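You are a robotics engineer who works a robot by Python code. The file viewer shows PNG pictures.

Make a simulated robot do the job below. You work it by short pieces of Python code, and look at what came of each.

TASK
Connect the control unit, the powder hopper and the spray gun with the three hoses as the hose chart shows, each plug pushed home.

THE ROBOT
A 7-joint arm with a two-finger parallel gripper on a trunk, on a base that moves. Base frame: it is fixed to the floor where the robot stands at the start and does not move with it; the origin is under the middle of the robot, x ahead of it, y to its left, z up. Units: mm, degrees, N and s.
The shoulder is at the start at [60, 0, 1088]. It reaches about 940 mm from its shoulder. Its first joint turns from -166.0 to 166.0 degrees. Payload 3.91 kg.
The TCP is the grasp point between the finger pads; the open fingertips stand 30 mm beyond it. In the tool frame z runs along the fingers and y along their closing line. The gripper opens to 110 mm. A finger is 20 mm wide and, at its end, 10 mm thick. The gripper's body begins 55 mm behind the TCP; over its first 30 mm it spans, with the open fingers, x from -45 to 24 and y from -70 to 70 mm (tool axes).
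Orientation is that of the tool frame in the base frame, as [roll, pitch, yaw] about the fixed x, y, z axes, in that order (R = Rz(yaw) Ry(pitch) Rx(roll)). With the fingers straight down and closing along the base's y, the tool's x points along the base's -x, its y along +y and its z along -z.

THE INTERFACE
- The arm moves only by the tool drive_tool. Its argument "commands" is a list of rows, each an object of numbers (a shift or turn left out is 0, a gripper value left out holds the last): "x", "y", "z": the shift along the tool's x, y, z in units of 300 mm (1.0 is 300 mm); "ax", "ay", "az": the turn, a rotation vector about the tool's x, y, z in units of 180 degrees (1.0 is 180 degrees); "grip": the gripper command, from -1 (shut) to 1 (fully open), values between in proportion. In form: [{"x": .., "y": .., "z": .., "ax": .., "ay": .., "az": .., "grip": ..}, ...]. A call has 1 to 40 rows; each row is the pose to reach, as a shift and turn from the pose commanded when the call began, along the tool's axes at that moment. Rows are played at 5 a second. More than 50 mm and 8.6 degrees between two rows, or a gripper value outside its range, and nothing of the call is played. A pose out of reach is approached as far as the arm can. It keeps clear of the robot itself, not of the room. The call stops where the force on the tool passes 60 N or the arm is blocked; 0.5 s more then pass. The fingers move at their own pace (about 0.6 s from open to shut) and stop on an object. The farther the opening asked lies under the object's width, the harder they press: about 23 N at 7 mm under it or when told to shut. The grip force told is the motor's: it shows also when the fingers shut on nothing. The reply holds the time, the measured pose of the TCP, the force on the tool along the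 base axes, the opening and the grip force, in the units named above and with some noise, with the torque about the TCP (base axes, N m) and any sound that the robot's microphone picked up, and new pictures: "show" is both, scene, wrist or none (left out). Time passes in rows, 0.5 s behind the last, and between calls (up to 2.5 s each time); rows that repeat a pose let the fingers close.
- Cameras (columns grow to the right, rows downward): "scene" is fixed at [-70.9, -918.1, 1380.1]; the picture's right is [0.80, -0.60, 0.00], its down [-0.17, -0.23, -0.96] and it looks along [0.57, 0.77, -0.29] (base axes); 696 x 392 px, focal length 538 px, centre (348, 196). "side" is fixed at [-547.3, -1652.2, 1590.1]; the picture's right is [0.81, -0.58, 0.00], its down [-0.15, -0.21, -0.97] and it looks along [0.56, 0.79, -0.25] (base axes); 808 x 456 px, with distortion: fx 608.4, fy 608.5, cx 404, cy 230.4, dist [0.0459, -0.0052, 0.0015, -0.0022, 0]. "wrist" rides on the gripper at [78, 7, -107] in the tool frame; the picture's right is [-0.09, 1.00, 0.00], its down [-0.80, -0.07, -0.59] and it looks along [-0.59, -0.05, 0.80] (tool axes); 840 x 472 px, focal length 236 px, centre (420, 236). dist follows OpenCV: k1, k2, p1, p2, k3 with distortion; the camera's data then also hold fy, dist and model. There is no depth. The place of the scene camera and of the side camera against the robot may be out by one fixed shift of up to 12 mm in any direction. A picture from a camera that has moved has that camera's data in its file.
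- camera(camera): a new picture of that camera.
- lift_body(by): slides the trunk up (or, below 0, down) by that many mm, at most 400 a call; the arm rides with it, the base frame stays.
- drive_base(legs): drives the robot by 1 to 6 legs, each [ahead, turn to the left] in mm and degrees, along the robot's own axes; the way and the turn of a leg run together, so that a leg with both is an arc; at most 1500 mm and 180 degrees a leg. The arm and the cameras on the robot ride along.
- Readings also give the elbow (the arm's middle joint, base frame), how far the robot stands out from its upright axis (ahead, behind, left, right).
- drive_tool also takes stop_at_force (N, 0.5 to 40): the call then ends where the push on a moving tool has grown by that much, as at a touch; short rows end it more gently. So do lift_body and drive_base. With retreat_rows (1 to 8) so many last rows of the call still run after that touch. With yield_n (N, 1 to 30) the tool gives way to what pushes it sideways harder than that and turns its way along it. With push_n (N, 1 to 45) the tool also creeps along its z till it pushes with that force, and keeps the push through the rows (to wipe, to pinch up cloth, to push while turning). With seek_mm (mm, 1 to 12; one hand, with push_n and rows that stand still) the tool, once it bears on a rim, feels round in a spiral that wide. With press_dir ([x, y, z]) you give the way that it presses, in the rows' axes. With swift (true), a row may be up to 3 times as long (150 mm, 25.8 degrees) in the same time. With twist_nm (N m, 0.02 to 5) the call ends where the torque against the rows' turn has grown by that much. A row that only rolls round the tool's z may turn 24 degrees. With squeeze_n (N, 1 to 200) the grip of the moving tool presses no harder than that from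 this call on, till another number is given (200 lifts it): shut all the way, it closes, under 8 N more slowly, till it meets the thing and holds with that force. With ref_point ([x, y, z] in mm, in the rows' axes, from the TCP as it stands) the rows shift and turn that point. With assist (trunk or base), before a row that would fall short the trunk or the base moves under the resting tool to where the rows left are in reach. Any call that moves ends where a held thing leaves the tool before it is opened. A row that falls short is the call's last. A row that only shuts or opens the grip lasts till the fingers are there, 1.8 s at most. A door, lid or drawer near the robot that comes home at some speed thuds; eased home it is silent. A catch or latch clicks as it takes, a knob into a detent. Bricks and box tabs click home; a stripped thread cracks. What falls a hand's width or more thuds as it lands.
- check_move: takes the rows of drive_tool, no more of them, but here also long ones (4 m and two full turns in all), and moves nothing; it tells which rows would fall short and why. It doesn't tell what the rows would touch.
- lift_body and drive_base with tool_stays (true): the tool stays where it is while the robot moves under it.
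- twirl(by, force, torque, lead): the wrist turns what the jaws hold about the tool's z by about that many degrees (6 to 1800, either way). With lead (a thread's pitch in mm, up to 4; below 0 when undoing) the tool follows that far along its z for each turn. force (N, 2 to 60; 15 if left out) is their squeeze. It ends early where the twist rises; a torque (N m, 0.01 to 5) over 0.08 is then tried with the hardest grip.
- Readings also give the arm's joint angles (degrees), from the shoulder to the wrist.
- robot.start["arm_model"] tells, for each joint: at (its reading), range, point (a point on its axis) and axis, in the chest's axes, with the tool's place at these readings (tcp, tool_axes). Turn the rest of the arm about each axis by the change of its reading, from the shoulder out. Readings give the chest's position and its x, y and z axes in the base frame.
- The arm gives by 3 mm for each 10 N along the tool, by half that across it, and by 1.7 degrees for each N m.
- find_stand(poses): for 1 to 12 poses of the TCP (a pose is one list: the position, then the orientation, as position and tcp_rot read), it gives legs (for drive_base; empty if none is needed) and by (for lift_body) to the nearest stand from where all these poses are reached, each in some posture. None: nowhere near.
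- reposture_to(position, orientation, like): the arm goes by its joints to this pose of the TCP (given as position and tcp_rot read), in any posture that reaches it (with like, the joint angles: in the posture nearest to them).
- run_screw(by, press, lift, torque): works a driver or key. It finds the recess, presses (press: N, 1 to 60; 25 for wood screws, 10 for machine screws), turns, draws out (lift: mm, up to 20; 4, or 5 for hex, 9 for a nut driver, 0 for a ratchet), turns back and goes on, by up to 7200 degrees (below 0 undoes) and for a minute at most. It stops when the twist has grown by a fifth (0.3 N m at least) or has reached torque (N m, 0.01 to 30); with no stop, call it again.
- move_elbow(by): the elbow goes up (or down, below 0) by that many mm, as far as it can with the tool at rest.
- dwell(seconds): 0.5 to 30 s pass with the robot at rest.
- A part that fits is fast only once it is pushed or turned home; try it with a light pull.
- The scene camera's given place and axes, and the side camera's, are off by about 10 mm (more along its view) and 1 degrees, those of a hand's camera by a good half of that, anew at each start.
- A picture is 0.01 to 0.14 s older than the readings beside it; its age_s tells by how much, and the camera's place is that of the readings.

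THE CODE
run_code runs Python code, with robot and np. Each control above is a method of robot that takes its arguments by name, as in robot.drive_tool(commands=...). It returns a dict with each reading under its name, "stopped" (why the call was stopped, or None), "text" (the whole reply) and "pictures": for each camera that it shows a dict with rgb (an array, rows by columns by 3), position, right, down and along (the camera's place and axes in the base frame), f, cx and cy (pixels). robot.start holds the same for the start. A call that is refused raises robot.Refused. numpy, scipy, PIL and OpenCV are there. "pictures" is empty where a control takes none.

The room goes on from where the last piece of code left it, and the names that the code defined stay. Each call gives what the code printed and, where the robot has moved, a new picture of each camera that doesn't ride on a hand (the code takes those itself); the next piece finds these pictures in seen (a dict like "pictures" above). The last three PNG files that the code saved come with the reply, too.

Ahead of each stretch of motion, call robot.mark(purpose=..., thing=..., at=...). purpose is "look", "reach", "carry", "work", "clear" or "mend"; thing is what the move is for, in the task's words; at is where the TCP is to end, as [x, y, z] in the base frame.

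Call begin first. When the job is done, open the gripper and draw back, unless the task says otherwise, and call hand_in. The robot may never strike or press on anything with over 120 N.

Request:
begin()

```text
The code runs in /workdir/runs/start0.
time_s: 0.0
position: [290.2, -206.9, 1205.6]
tcp_rot: [179.9, 0.1, -180.0]
ft_force: [0.4, 0.2, -0.4]
wrist_torque: [-0.03, 0.02, -0.03]
opening: 110.0
gripper_force: 0.1
joint angles: [-27.6, -23.0, -52.2, 117.0, -18.4, 78.2, -18.3]
elbow: [-40.2, -86.9, 1445.9]
trunk travel left (down, up): [-533.0, 77.0]
robot x, y, heading: [0.5, 0.0, 0.0]
stands out: [339.0, 250.0, 258.0, 277.0]
chest position: [-0.4, 0.5, 1088.1]
chest axes: [[1.0, 0.0, 0.0], [0.0, 1.0, 0.0], [0.0, 0.0, 1.0]]
at 0 s; pictures: scene, side
```

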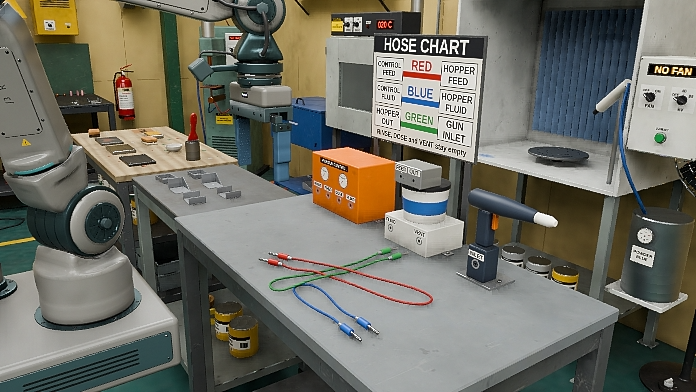

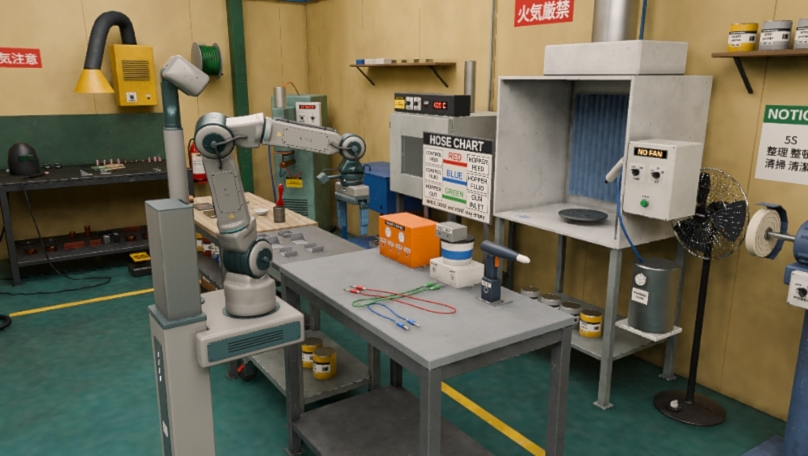

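```python
import numpy as np, cv2
from PIL import Image
print(robot.start.keys())
for k,v in robot.start.items():
    if k not in ('pictures',): print(k, v)
for k,v in robot.start['pictures'].items():
    print(k, {a:b for a,b in v.items() if a!='rgb'})
r=robot.camera(camera='wrist')
print(r['text'])
w=r['pictures']['wrist']
print({a:b for a,b in w.items() if a!='rgb'})
Image.fromarray(w['rgb']).resize((1680,944),Image.LANCZOS).save('w.png')
s=robot.start['pictures']['scene']['rgb']
Image.fromarray(s[20:200,350:520]).resize((170*5,180*5),Image.LANCZOS).save('a.png')
Image.fromarray(s[130:360,240:580]).resize((340*4,230*4),Image.LANCZOS).save('b.png')
```

```text
dict_keys(['stopped', 'text', 'time_s', 'position', 'tcp_rot', 'ft_force', 'wrist_torque', 'opening', 'gripper_force', 'joint angles', 'elbow', 'trunk travel left (down, up)', 'robot x, y, heading', 'stands out', 'chest position', 'chest axes', 'pictures', 'arm_model'])
stopped None
text time_s: 0.0
position: [290.2, -206.9, 1205.6]
tcp_rot: [179.9, 0.1, -180.0]
ft_force: [0.4, 0.2, -0.4]
wrist_torque: [-0.03, 0.02, -0.03]
opening: 110.0
gripper_force: 0.1
joint angles: [-27.6, -23.0, -52.2, 117.0, -18.4, 78.2, -18.3]
elbow: [-40.2, -86.9, 1445.9]
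trunk travel left (down, up): [-533.0, 77.0]
robot x, y, heading: [0.5, 0.0, 0.0]
stands out: [339.0, 250.0, 258.0, 277.0]
chest position: [-0.4, 0.5, 1088.1]
chest axes: [[1.0, 0.0, 0.0], [0.0, 1.0, 0.0], [0.0, 0.0, 1.0]]
time_s 0.0
position [290.2, -206.9, 1205.6]
tcp_rot [179.9, 0.1, -180.0]
ft_force [0.4, 0.2, -0.4]
wrist_torque [-0.03, 0.02, -0.03]
opening 110.0
gripper_force 0.1
joint angles [-27.6, -23.0, -52.2, 117.0, -18.4, 78.2, -18.3]
elbow [-40.2, -86.9, 1445.9]
trunk travel left (down, up) [-533.0, 77.0]
robot x, y, heading [0.5, 0.0, 0.0]
stands out [339.0, 250.0, 258.0, 277.0]
chest position [-0.4, 0.5, 1088.1]
chest axes [[1.0, 0.0, 0.0], [0.0, 1.0, 0.0], [0.0, 0.0, 1.0]]
arm_model {'at': [-27.62, -23.02, -52.16, 117.02, -18.39, 78.21, -18.33], 'range': [[-164.0, 164.0], [-84.0, 118.0], [-147.0, 147.0], [2.0, 147.0], [-164.0, 164.0], [-115.0, 115.0], [-172.0, 172.0]], 'point': [[60.0, 0.0, -159.9], [60.0, 0.0, 0.1], [20.5, -20.7, 105.0], [-38.9, -85.5, 358.9], [68.4, -133.6, 371.1], [289.5, -206.8, 322.4], [289.5, -206.8, 252.4]], 'axis': [[0.0, 0.0, -1.0], [-0.4636, 0.886, 0.0], [-0.3465, -0.1813, 0.9204], [0.3597, 0.8805, 0.3089], [0.9292, -0.3079, -0.2045], [0.3145, 0.9493, 0.0], [-0.0001, 0.0001, -1.0]], 'slides': [False, False, False, False, False, False, False], 'tcp': [289.5, -206.8, 117.4], 'tool_axes': [[-1.0, 0.0, 0.0001], [0.0, 1.0, 0.0001], [-0.0001, 0.0001, -1.0]]}
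scene {'position': array([ -70.9, -918.1, 1380.1]), 'right': array([ 0.7996, -0.6006,  0.    ]), 'down': array([-0.1737, -0.2313, -0.9573]), 'along': array([ 0.5749,  0.7654, -0.2893]), 'f': 538.5, 'cx': 348.0, 'cy': 196.0, 'age_s': 0.105}
wrist {'position': array([ 212.2, -199.8, 1311.9]), 'right': array([ 8.780e-02,  9.961e-01, -8.000e-04]), 'down': array([ 0.8012, -0.0701,  0.5942]), 'along': array([ 0.5918, -0.0529, -0.8043]), 'f': 235.6, 'cx': 420.0, 'cy': 236.0, 'age_s': 0.127}
side {'position': array([ -547.3, -1652.2,  1590.1]), 'right': array([ 0.8146, -0.5801,  0.    ]), 'down': array([-0.1464, -0.2056, -0.9676]), 'along': array([ 0.5613,  0.7882, -0.2524]), 'f': 608.4, 'cx': 404.0, 'cy': 230.4, 'fy': 608.5, 'dist': array([ 0.0459, -0.0052,  0.0015, -0.0022,  0.    ]), 'model': 'radial', 'age_s': 0.101}
taken
{'position': array([ 212.2, -199.8, 1311.9]), 'right': array([ 8.780e-02,  9.961e-01, -8.000e-04]), 'down': array([ 0.8012, -0.0701,  0.5942]), 'along': array([ 0.5918, -0.0529, -0.8043]), 'f': 235.6, 'cx': 420.0, 'cy': 236.0, 'age_s': 0.127}
at 0 s; pictures: w.png, a.png, b.png
```

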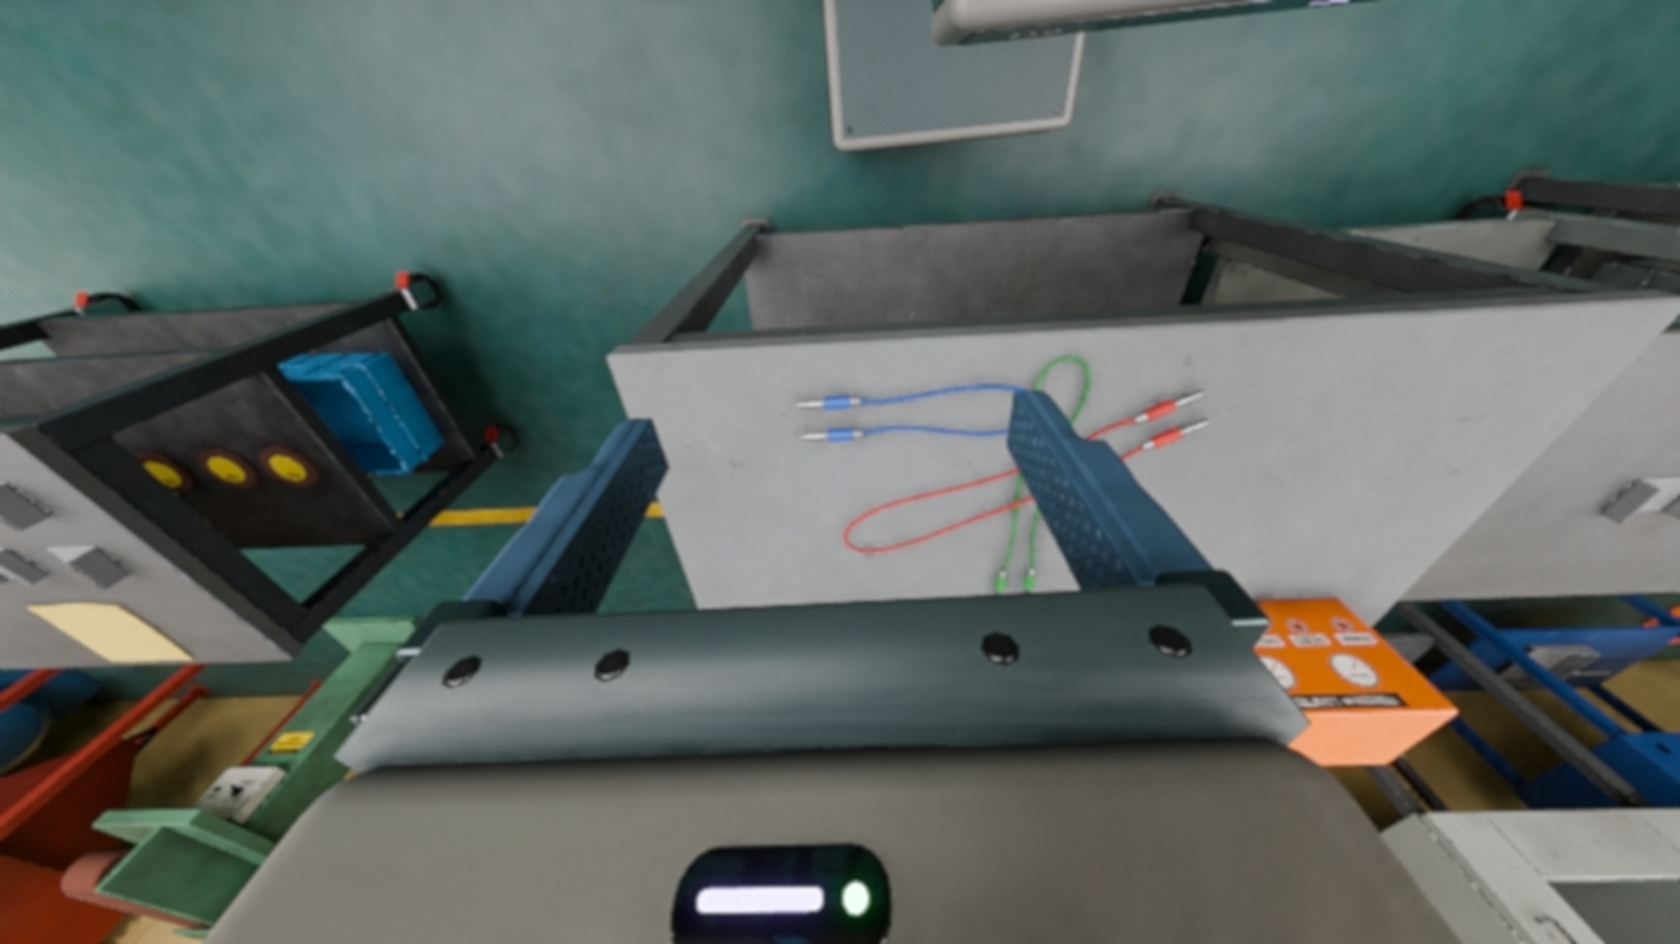

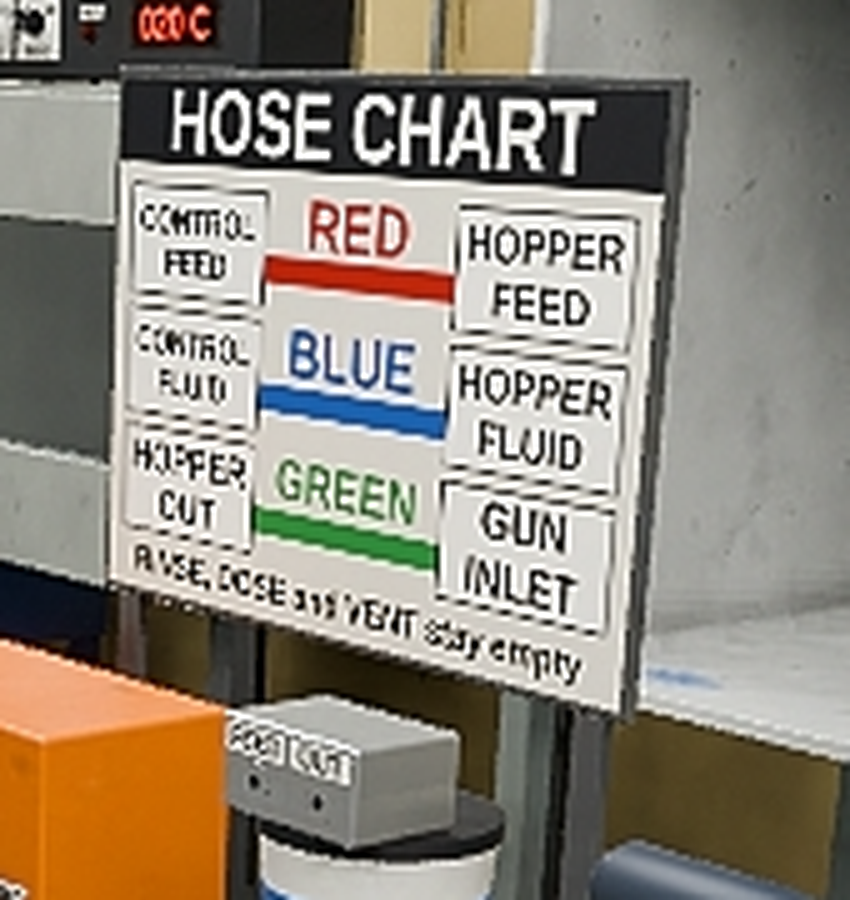

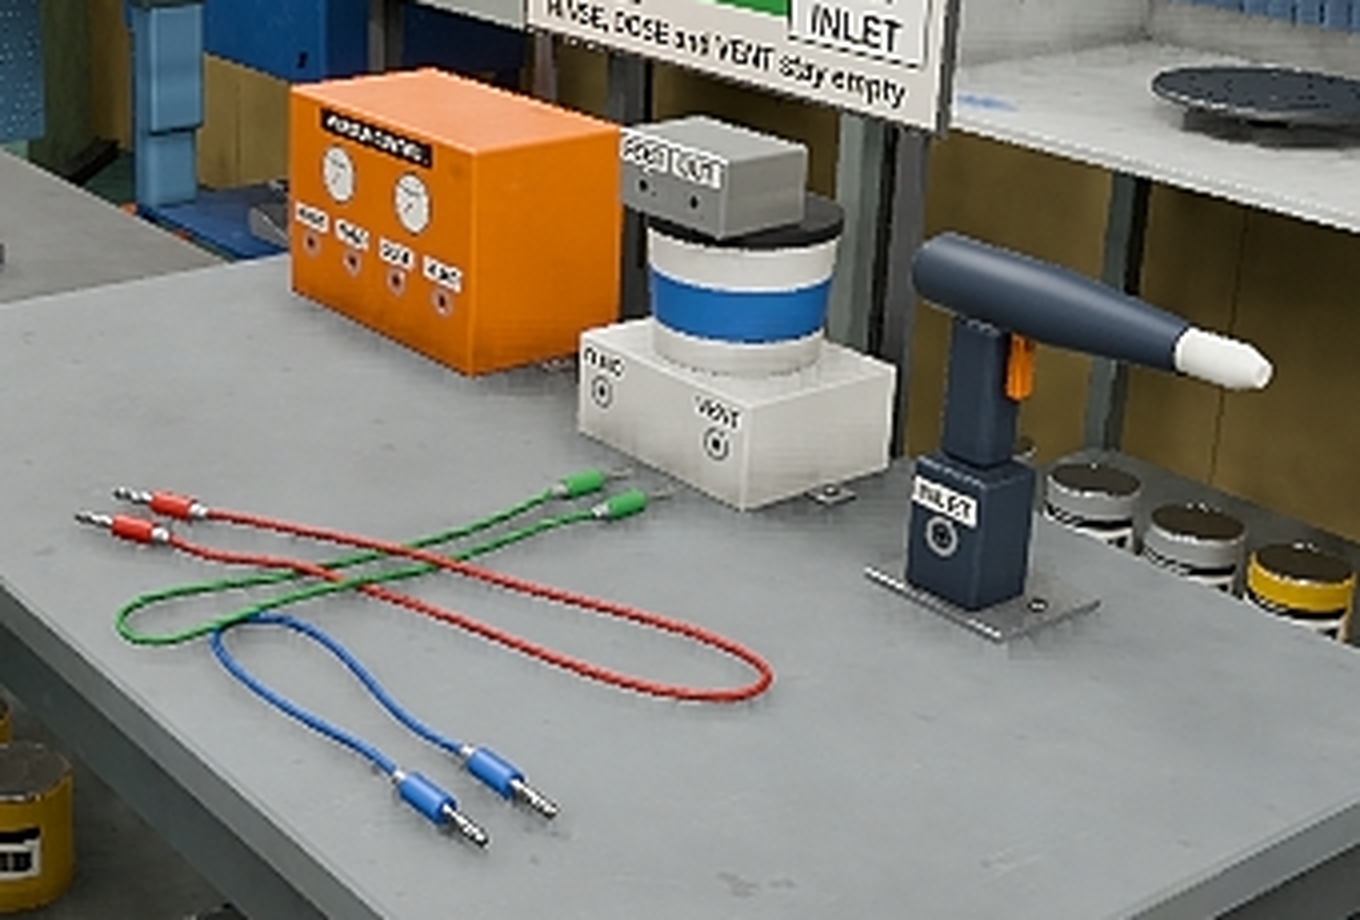

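```python
def grab(cam,n=1):
    ims=[]
    for i in range(n):
        p=robot.camera(camera=cam)['pictures'][cam]
        ims.append(p['rgb'].astype(np.float32))
    p=dict(p); p['rgb']=np.clip(np.mean(ims,0),0,255).astype(np.uint8); p['std']=np.std(ims,0).mean()
    return p
S0=grab('scene',8); D0=grab('side',8); W0=grab('wrist',8)
print(S0['std'],D0['std'],W0['std'])
def crop(p,x0,y0,x1,y1,k,name,grid=10,pts=None,interp=cv2.INTER_CUBIC):
    im=p['rgb'][y0:y1,x0:x1]
    im=cv2.resize(im,None,fx=k,fy=k,interpolation=interp).copy()
    if grid:
        for x in range((x0//grid+1)*grid,x1,grid):
            X=int((x-x0+0.5)*k); cv2.line(im,(X,0),(X,8),(255,255,0),1); cv2.putText(im,str(x),(X-12,20),cv2.FONT_HERSHEY_SIMPLEX,0.38,(255,255,0),1)
        for y in range((y0//grid+1)*grid,y1,grid):
            Y=int((y-y0+0.5)*k); cv2.line(im,(0,Y),(8,Y),(255,255,0),1); cv2.putText(im,str(y),(10,Y+4),cv2.FONT_HERSHEY_SIMPLEX,0.38,(255,255,0),1)
    if pts is not None:
        for u,v in pts:
            cv2.drawMarker(im,(int(round((u-x0+0.5)*k)),int(round((v-y0+0.5)*k))),(255,0,255),cv2.MARKER_CROSS,9,1)
    Image.fromarray(im).save(name)
crop(S0,305,140,405,230,12,'a.png')
crop(S0,375,150,515,300,8,'b.png')
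crop(D0,335,200,540,340,7,'c.png')
```

```text
0.7236622 0.70336676 5.1194696
at 0 s; pictures: a.png, b.png, c.png
```

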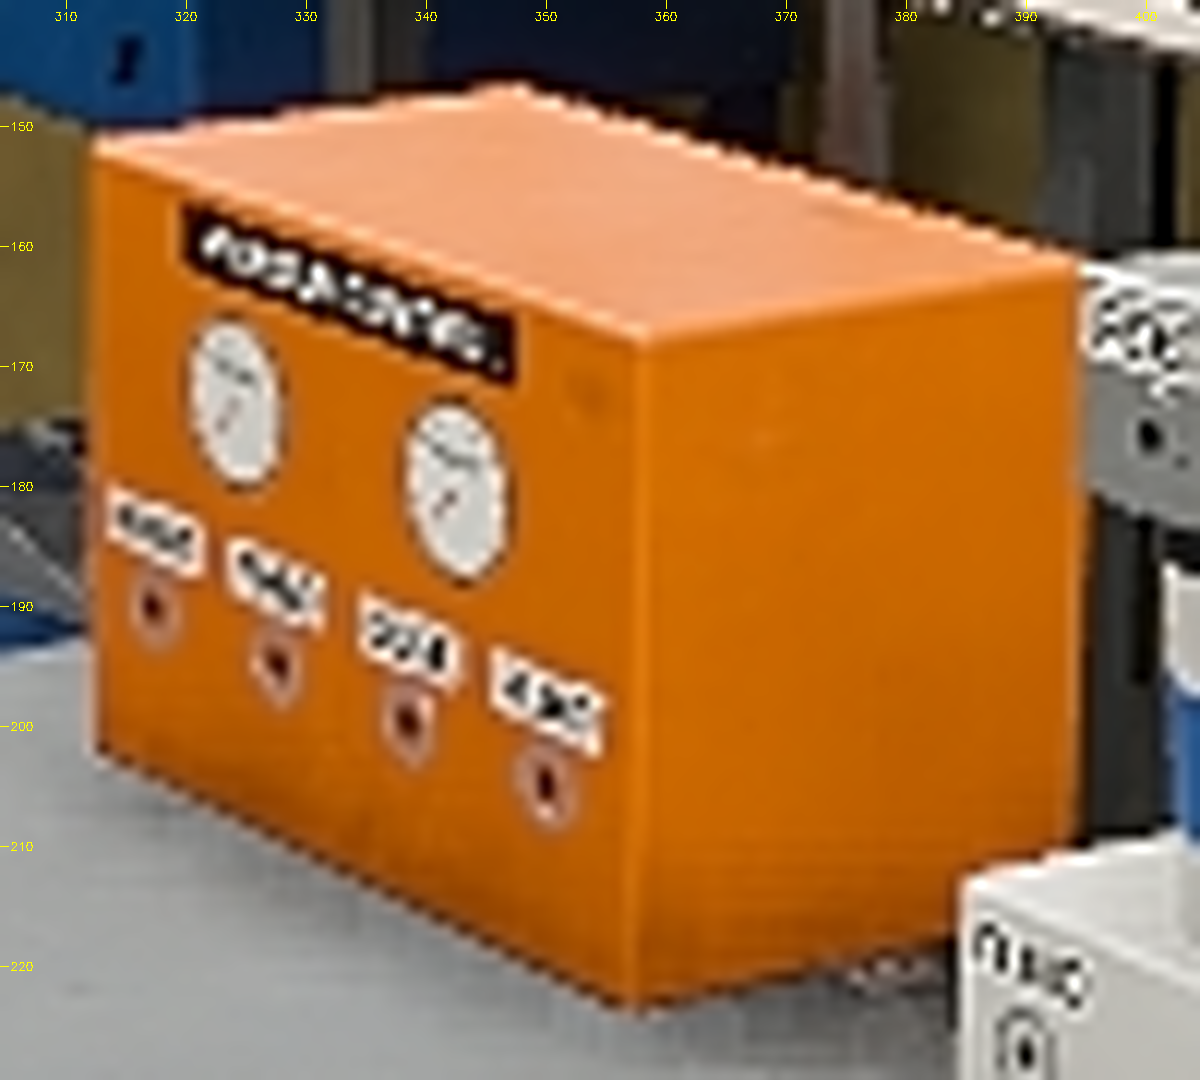

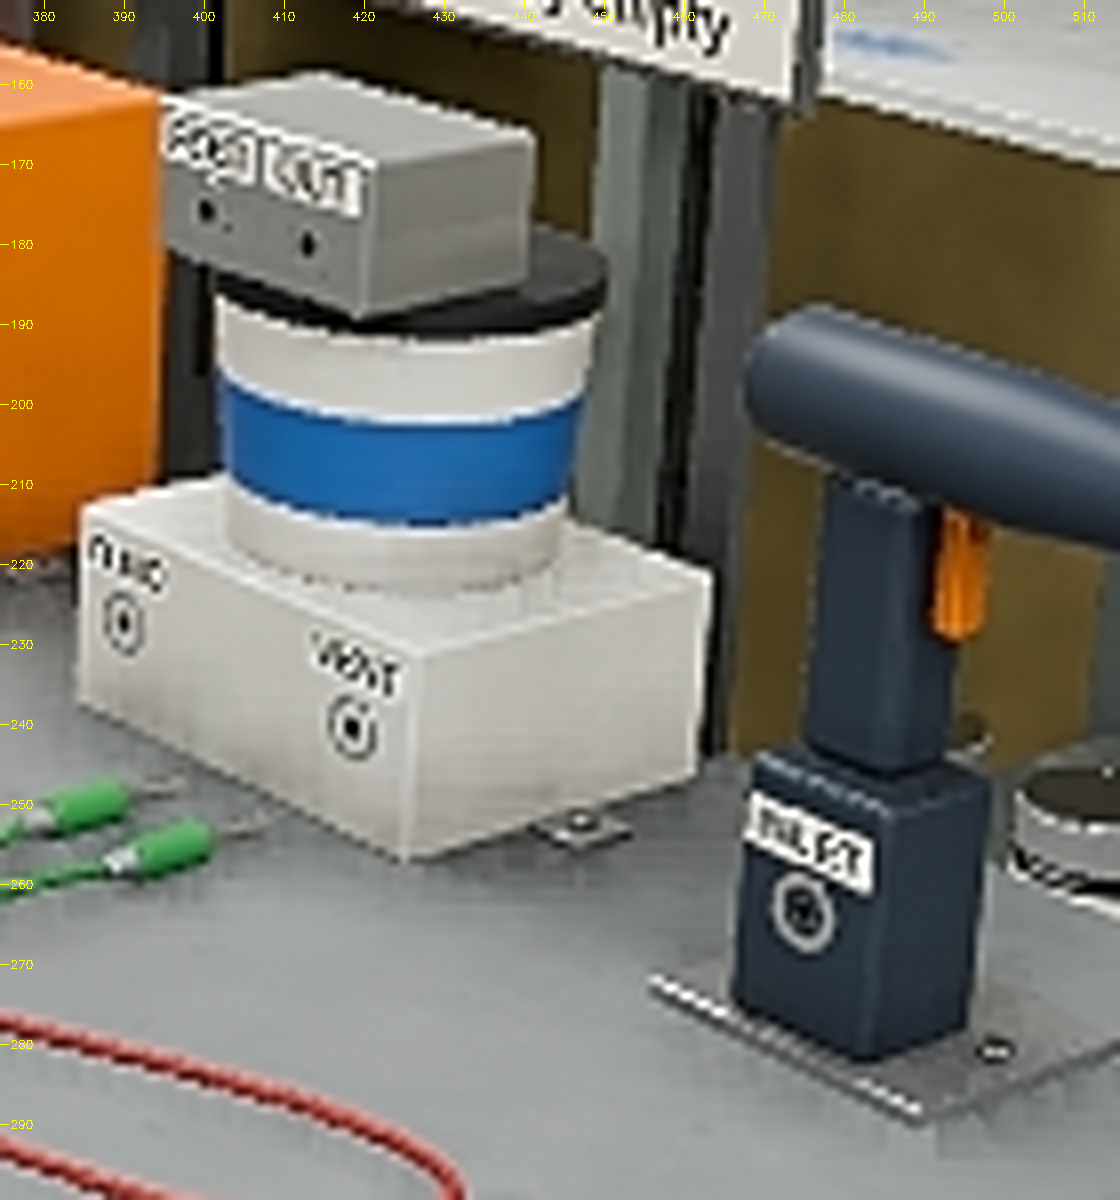

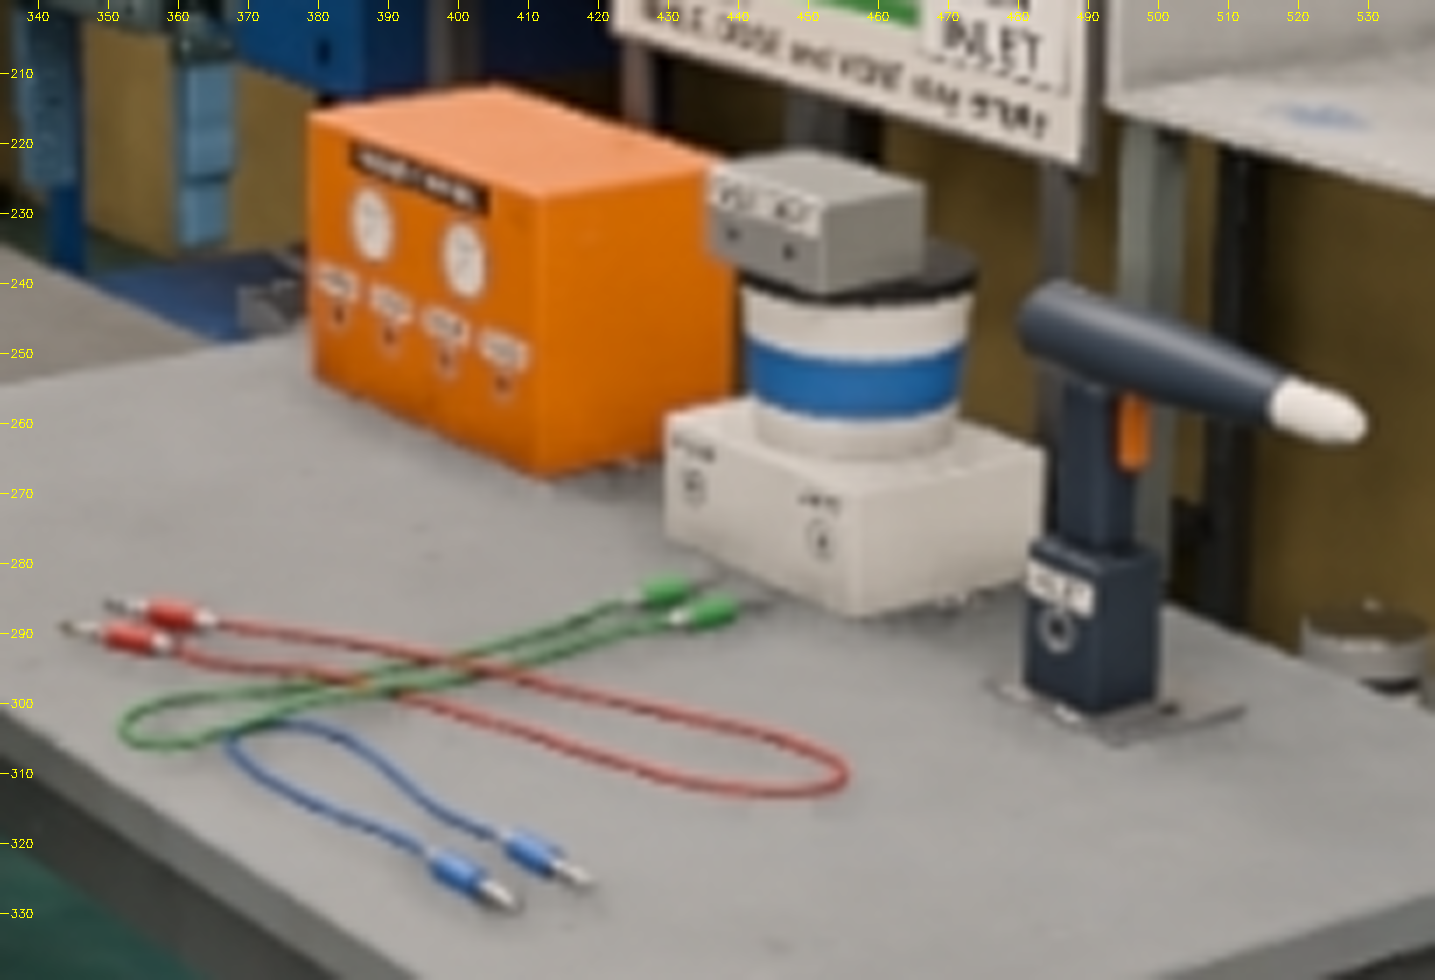

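```python
crop(W0,385,160,625,310,6,'a.png')
crop(W0,610,280,750,400,9,'b.png')
crop(S0,250,235,445,350,7,'c.png')
```

```text
at 0 s; pictures: a.png, b.png, c.png
```

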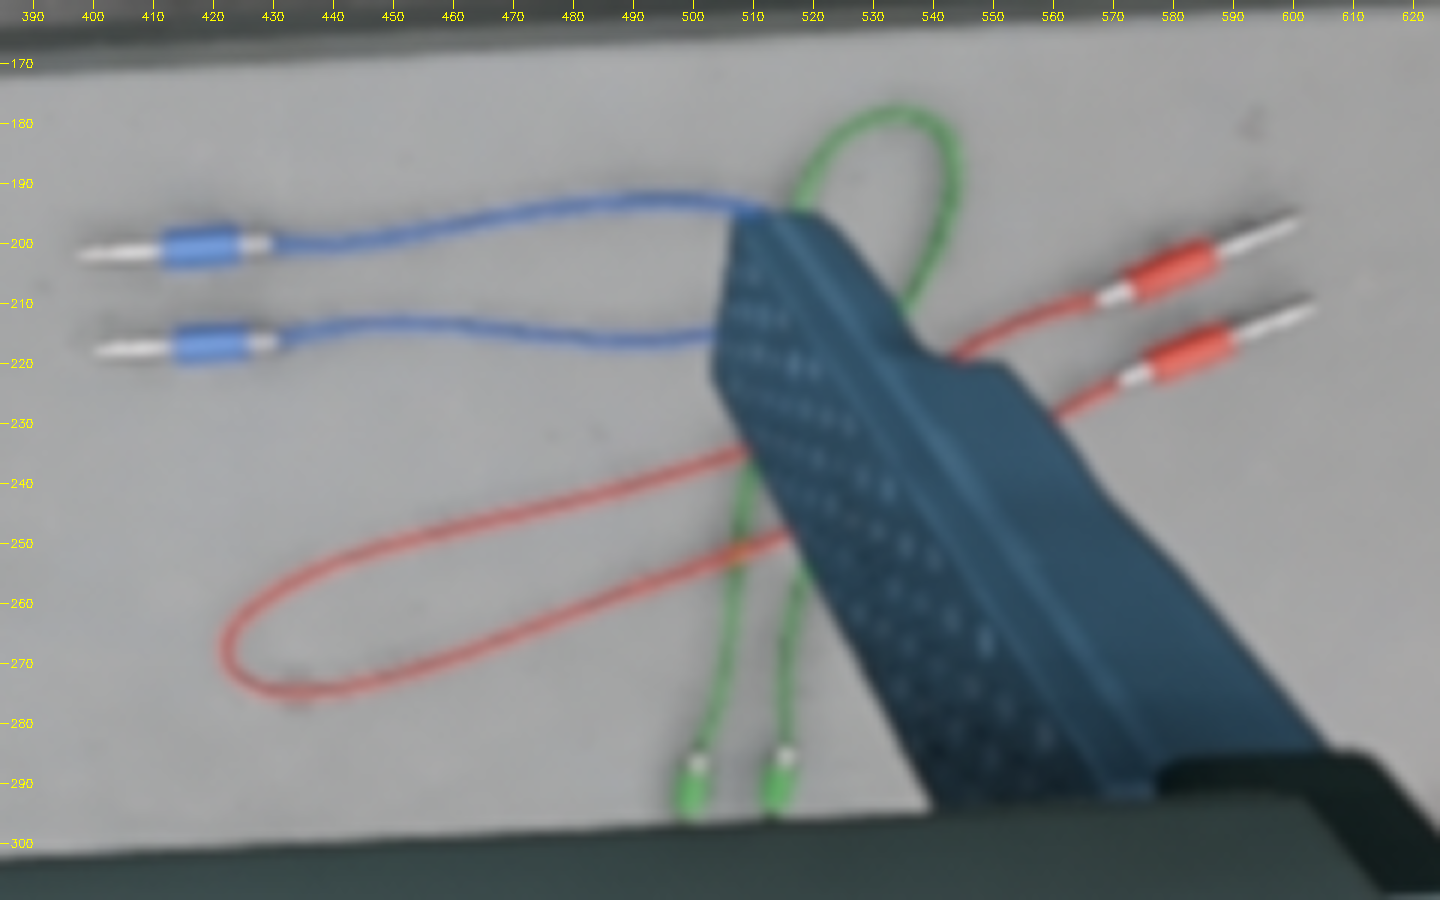

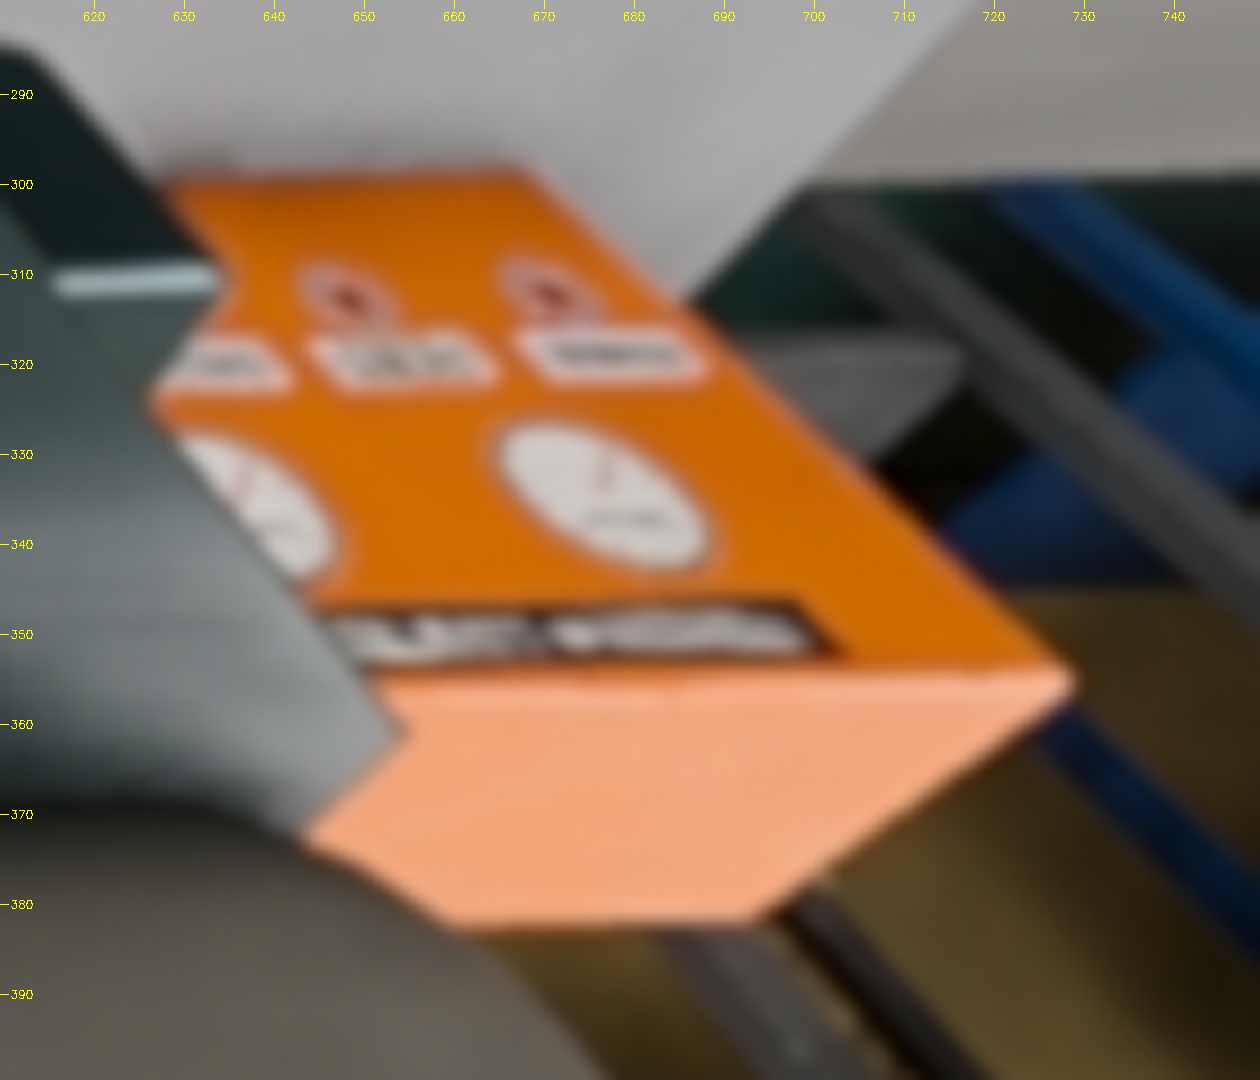

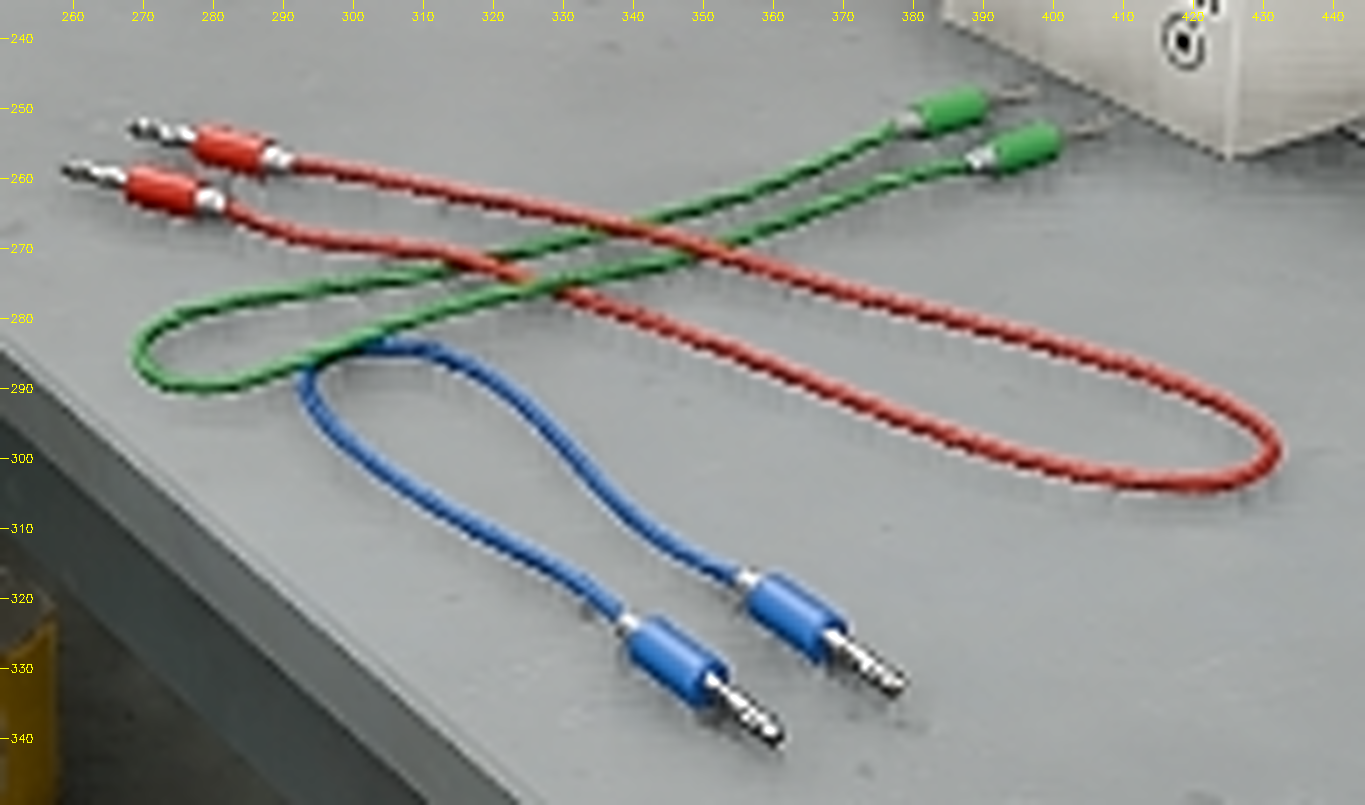

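```python
from scipy.spatial.transform import Rotation as Rot
from scipy.optimize import least_squares
def Rc(p): 
    R=np.array([p['right'],p['down'],p['along']]).T
    U,_,Vt=np.linalg.svd(R); return U@Vt
def ray(p,uv):
    if 'dist' in p:
        K=np.array([[p['f'],0,p['cx']],[0,p['fy'],p['cy']],[0,0,1.]])
        n=cv2.undistortPoints(np.array([[uv]],float),K,p['dist'])[0,0]
    else: n=np.array([(uv[0]-p['cx'])/p['f'],(uv[1]-p['cy'])/p['f']])
    d=Rc(p)@np.array([n[0],n[1],1]); return np.array(p['position'],float),d/np.linalg.norm(d)
def proj(p,X):
    c=(np.atleast_2d(X)-p['position'])@Rc(p)
    if 'dist' in p:
        K=np.array([[p['f'],0,p['cx']],[0,p['fy'],p['cy']],[0,0,1.]])
        return cv2.projectPoints(c,np.zeros(3),np.zeros(3),K,p['dist'])[0][:,0].squeeze()
    return np.c_[p['cx']+p['f']*c[:,0]/c[:,2],p['cy']+p['f']*c[:,1]/c[:,2]].squeeze()
def tri(obs):
    A=np.zeros((3,3));b=np.zeros(3)
    for p,uv in obs:
        o,d=ray(p,uv);M=np.eye(3)-np.outer(d,d);A+=M;b+=M@o
    X=np.linalg.solve(A,b)
    return X,[np.round(proj(p,X)-uv,1) for p,uv in obs]
def onz(p,uv,z):
    o,d=ray(p,uv); return o+d*(z-o[2])/d[2]
def onplane(p,uv,P,n):
    o,d=ray(p,uv); return o+d*np.dot(np.array(P)-o,n)/np.dot(d,n)
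np.set_printoptions(precision=1,suppress=True,linewidth=160)
cw=lambda X,Y:(385+X/6,160+Y/6)
cs=lambda X,Y:(250+X/7,235+Y/7)
cd=lambda X,Y:(335+X/7,200+Y/7)
cw2=lambda X,Y:(610+X/9,280+Y/9)
csa=lambda X,Y:(305+X/12,140+Y/12)
csb=lambda X,Y:(375+X/8,150+Y/8)
O={
'b1tip':dict(W=cw(77,255),S=cs(781,741),D=cd(517,903)),
'b1':dict(W=cw(201,247),S=cs(676,662),D=cd(458,873)),
'b2tip':dict(W=cw(93,351),S=cs(903,688),D=cd(592,882)),
'b2':dict(W=cw(211,345),S=cs(797,617),D=cd(532,852)),
'r1tip':dict(W=cw(1301,221),S=cs(63,169),D=cd(60,626)),
'r1':dict(W=cw(1172,270),S=cs(161,190),D=cd(128,638)),
'r2tip':dict(W=cw(1316,309),S=cs(129,127),D=cd(104,605)),
'r2':dict(W=cw(1190,354),S=cs(229,149),D=cd(169,615)),
'g1f':dict(W=cw(786,757),S=cs(905,124),D=cd(632,601)),
'g2f':dict(W=cw(698,764),S=cs(981,159),D=cd(680,618)),
'g1':dict(S=cs(952,108),D=cd(666,593)),
'g2':dict(S=cs(1028,146),D=cd(712,612)),
'c1':dict(W=cw2(549,294),S=csa(153,607),D=cd(339,314)),
'c2':dict(W=cw2(348,299),S=csa(277,664),D=cd(390,335)),
'c3':dict(S=csa(408,722),D=cd(446,359)),
'c4':dict(S=csa(546,783),D=cd(503,383)),
'cTL':dict(W=cw2(1077,675),S=csa(88,145),D=cd(308,117)),
'cBL':dict(W=cw2(532,170),S=csa(92,750),D=cd(313,378)),
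'cTLb':dict(W=cw2(762,922),S=csa(520,85),D=cd(503,86)),
'cTR':dict(S=csa(642,340),D=cd(540,195)),
'cBR':dict(S=csa(636,1012),D=cd(543,480)),
'hfeed':dict(S=csb(206,210),D=cd(733,234)),
'hout':dict(S=csb(308,245),D=cd(790,251)),
'hfluid':dict(S=csb(124,623),D=cd(693,487)),
'hvent':dict(S=csb(352,727),D=cd(822,541)),
'inlet':dict(S=csb(802,912),D=cd(1057,629)),
}
C=dict(W=W0,S=S0,D=D0)
for k,o in O.items():
    X,e=tri([(C[c],uv) for c,uv in o.items()])
    s=''
    if 'W' in o: s=tri([(C[c],o[c]) for c in 'WS'])
    print(k,X,e,s)
```

```text
b1tip [ 454.3 -267.9  848.5] [array([ 1.2, -1.2]), array([3.1, 6.1]), array([-0.6, -3.8])] (array([ 447.9, -268.3,  864. ]), [array([ 0.1, -0.4]), array([ 0.4, -0.3])])
b1 [ 455.5 -222.1  847.4] [array([ 1.3, -1.3]), array([3. , 6.6]), array([-0.6, -4.1])] (array([ 448.1, -224. ,  865.1]), [array([ 0.1, -0.4]), array([ 0.4, -0.3])])
b2tip [ 495.3 -267.5  848.5] [array([ 1.2, -1.5]), array([3.2, 6. ]), array([-0.5, -3.9])] (array([ 488. , -268.1,  864.4]), [array([ 0.1, -0.4]), array([ 0.4, -0.3])])
b2 [ 496.7 -221.9  847.1] [array([ 1.3, -1.7]), array([3.1, 6. ]), array([-0.4, -4.1])] (array([ 488.8, -223.9,  864.5]), [array([ 0.1, -0.6]), array([ 0.6, -0.4])])
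r1tip [490.1 187.7 833.6] [array([ 1.2, -0.4]), array([1.5, 5.8]), array([-0.5, -3.7])] (array([474.1, 162.3, 862.2]), [array([ 0., -0.]), array([ 0., -0.])])
r1 [504.9 143.4 837.2] [array([ 1.2, -0.4]), array([1.7, 6. ]), array([-0.5, -3.8])] (array([489. , 121.4, 864.7]), [array([-0. ,  0.1]), array([-0.1,  0. ])])
r2tip [529.6 209.2 831.7] [array([ 1.5, -1. ]), array([2. , 5.9]), array([-0.4, -3.9])] (array([510.5, 180.6, 862.6]), [array([ 0.2, -0.4]), array([ 0.3, -0.1])])
r2 [543.4 163.3 836.1] [array([ 1.4, -1. ]), array([1.6, 5.7]), array([-0.1, -3.8])] (array([526.5, 140. , 863.7]), [array([ 0. , -0.1]), array([ 0.1, -0. ])])
g1f [752.8  35.8 840.1] [array([ 0.9, -3.4]), array([2.7, 3.9]), array([ 0.3, -4.5])] (array([736.7,  24.1, 861.8]), [array([ 0.1, -1.3]), array([ 0.9, -1.1])])
g2f [751.1  -7.4 842.9] [array([ 0.9, -3.4]), array([2.7, 3.7]), array([ 0.3, -4.3])] (array([736.8, -16.7, 862.6]), [array([ 0.1, -1.3]), array([ 1. , -1.2])])
g1 [964.  269.5 720.7] [array([-1.7,  1.7]), array([ 1.3, -1.3])] 
g2 [920.2 170.4 747.2] [array([-1.7,  1.9]), array([ 1.3, -1.4])] 
c1 [876.9 501.4 871.1] [array([-0. , -3.3]), array([1.6, 3.7]), array([ 0.3, -4.4])] (array([846.6, 462.7, 899.5]), [array([-0. , -0.7]), array([ 0.4, -0.4])])
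c2 [868.5 430.9 874.5] [array([ 0. , -3.3]), array([1.4, 3.4]), array([ 0.5, -4.2])] (array([843.8, 400.7, 899.3]), [array([-0. , -0.7]), array([ 0.4, -0.5])])
c3 [1394.7 1116.7  592. ] [array([-1.3,  1.8]), array([ 1.1, -1.5])] 
c4 [1208.5  777.7  688.5] [array([-1.4,  2.2]), array([ 1.2, -1.8])] 
cTL [877.2 535.2 995.9] [array([-3.7, -5.4]), array([0.7, 3.4]), array([ 0.3, -5.3])] (array([ 863.9,  517. , 1013.8]), [array([-0.3, -0.8]), array([ 0.3, -0.5])])
cBL [887.3 548.1 815.4] [array([ 0.6, -2.9]), array([1.8, 3.8]), array([ 0.3, -4.2])] (array([851.7, 501.1, 849.1]), [array([ 0. , -0.7]), array([ 0.5, -0.5])])
cTLb [1015.   520.  1001.2] [array([-4.5, -6.5]), array([1. , 2.4]), array([-0.1, -5.3])] (array([1005.9,  510.9, 1016.6]), [array([-1., -2.]), array([ 0.5, -1.3])])
cTR [ 759.2  136.  1035.6] [array([1.4, 5. ]), array([-1. , -3.4])] 
cBR [1189.   701.5  634.2] [array([-1.4,  1.4]), array([ 1.1, -1.1])] 
hfeed [ 851.4   80.3 1011.8] [array([0.2, 4.9]), array([-0.1, -3.4])] 
hout [ 867.8   50.6 1005. ] [array([-0.1,  4.5]), array([ 0.1, -3.1])] 
hfluid [1005.7  297.3  775.7] [array([-1.6,  2.6]), array([ 1.2, -1.9])] 
hvent [955.6 116.  801.1] [array([-1.6,  2.7]), array([ 1.1, -1.9])] 
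inlet [ 900.7 -135.9  834.2] [array([-1.5,  2.8]), array([ 1. , -1.9])]
at 0 s; pictures: none, as the robot has not moved
```

```python
def toolR(rot): return Rot.from_euler('xyz',rot,degrees=True).as_matrix()
P=np.array(robot.start['position']);R=toolR(robot.start['tcp_rot'])
tp=[[0,0,0],[10,55,30],[-10,55,30],[10,-55,30],[-10,-55,30],[-45,-70,-55],[24,-70,-55],[24,70,-55],[-45,-70,-85],[24,-70,-85],[78,7,-107],[0,0,-205]]
pts=np.array([P+R@np.array(t) for t in tp])
crop(S0,170,0,340,200,6,'a.png',pts=proj(S0,pts)-0.5)
crop(D0,290,120,400,250,8,'b.png',pts=proj(D0,pts)-0.5)
crop(W0,160,150,680,472,3,'c.png',grid=20,pts=proj(W0,pts[:9])-0.5)
```

```text
at 0 s; pictures: a.png, b.png, c.png
```

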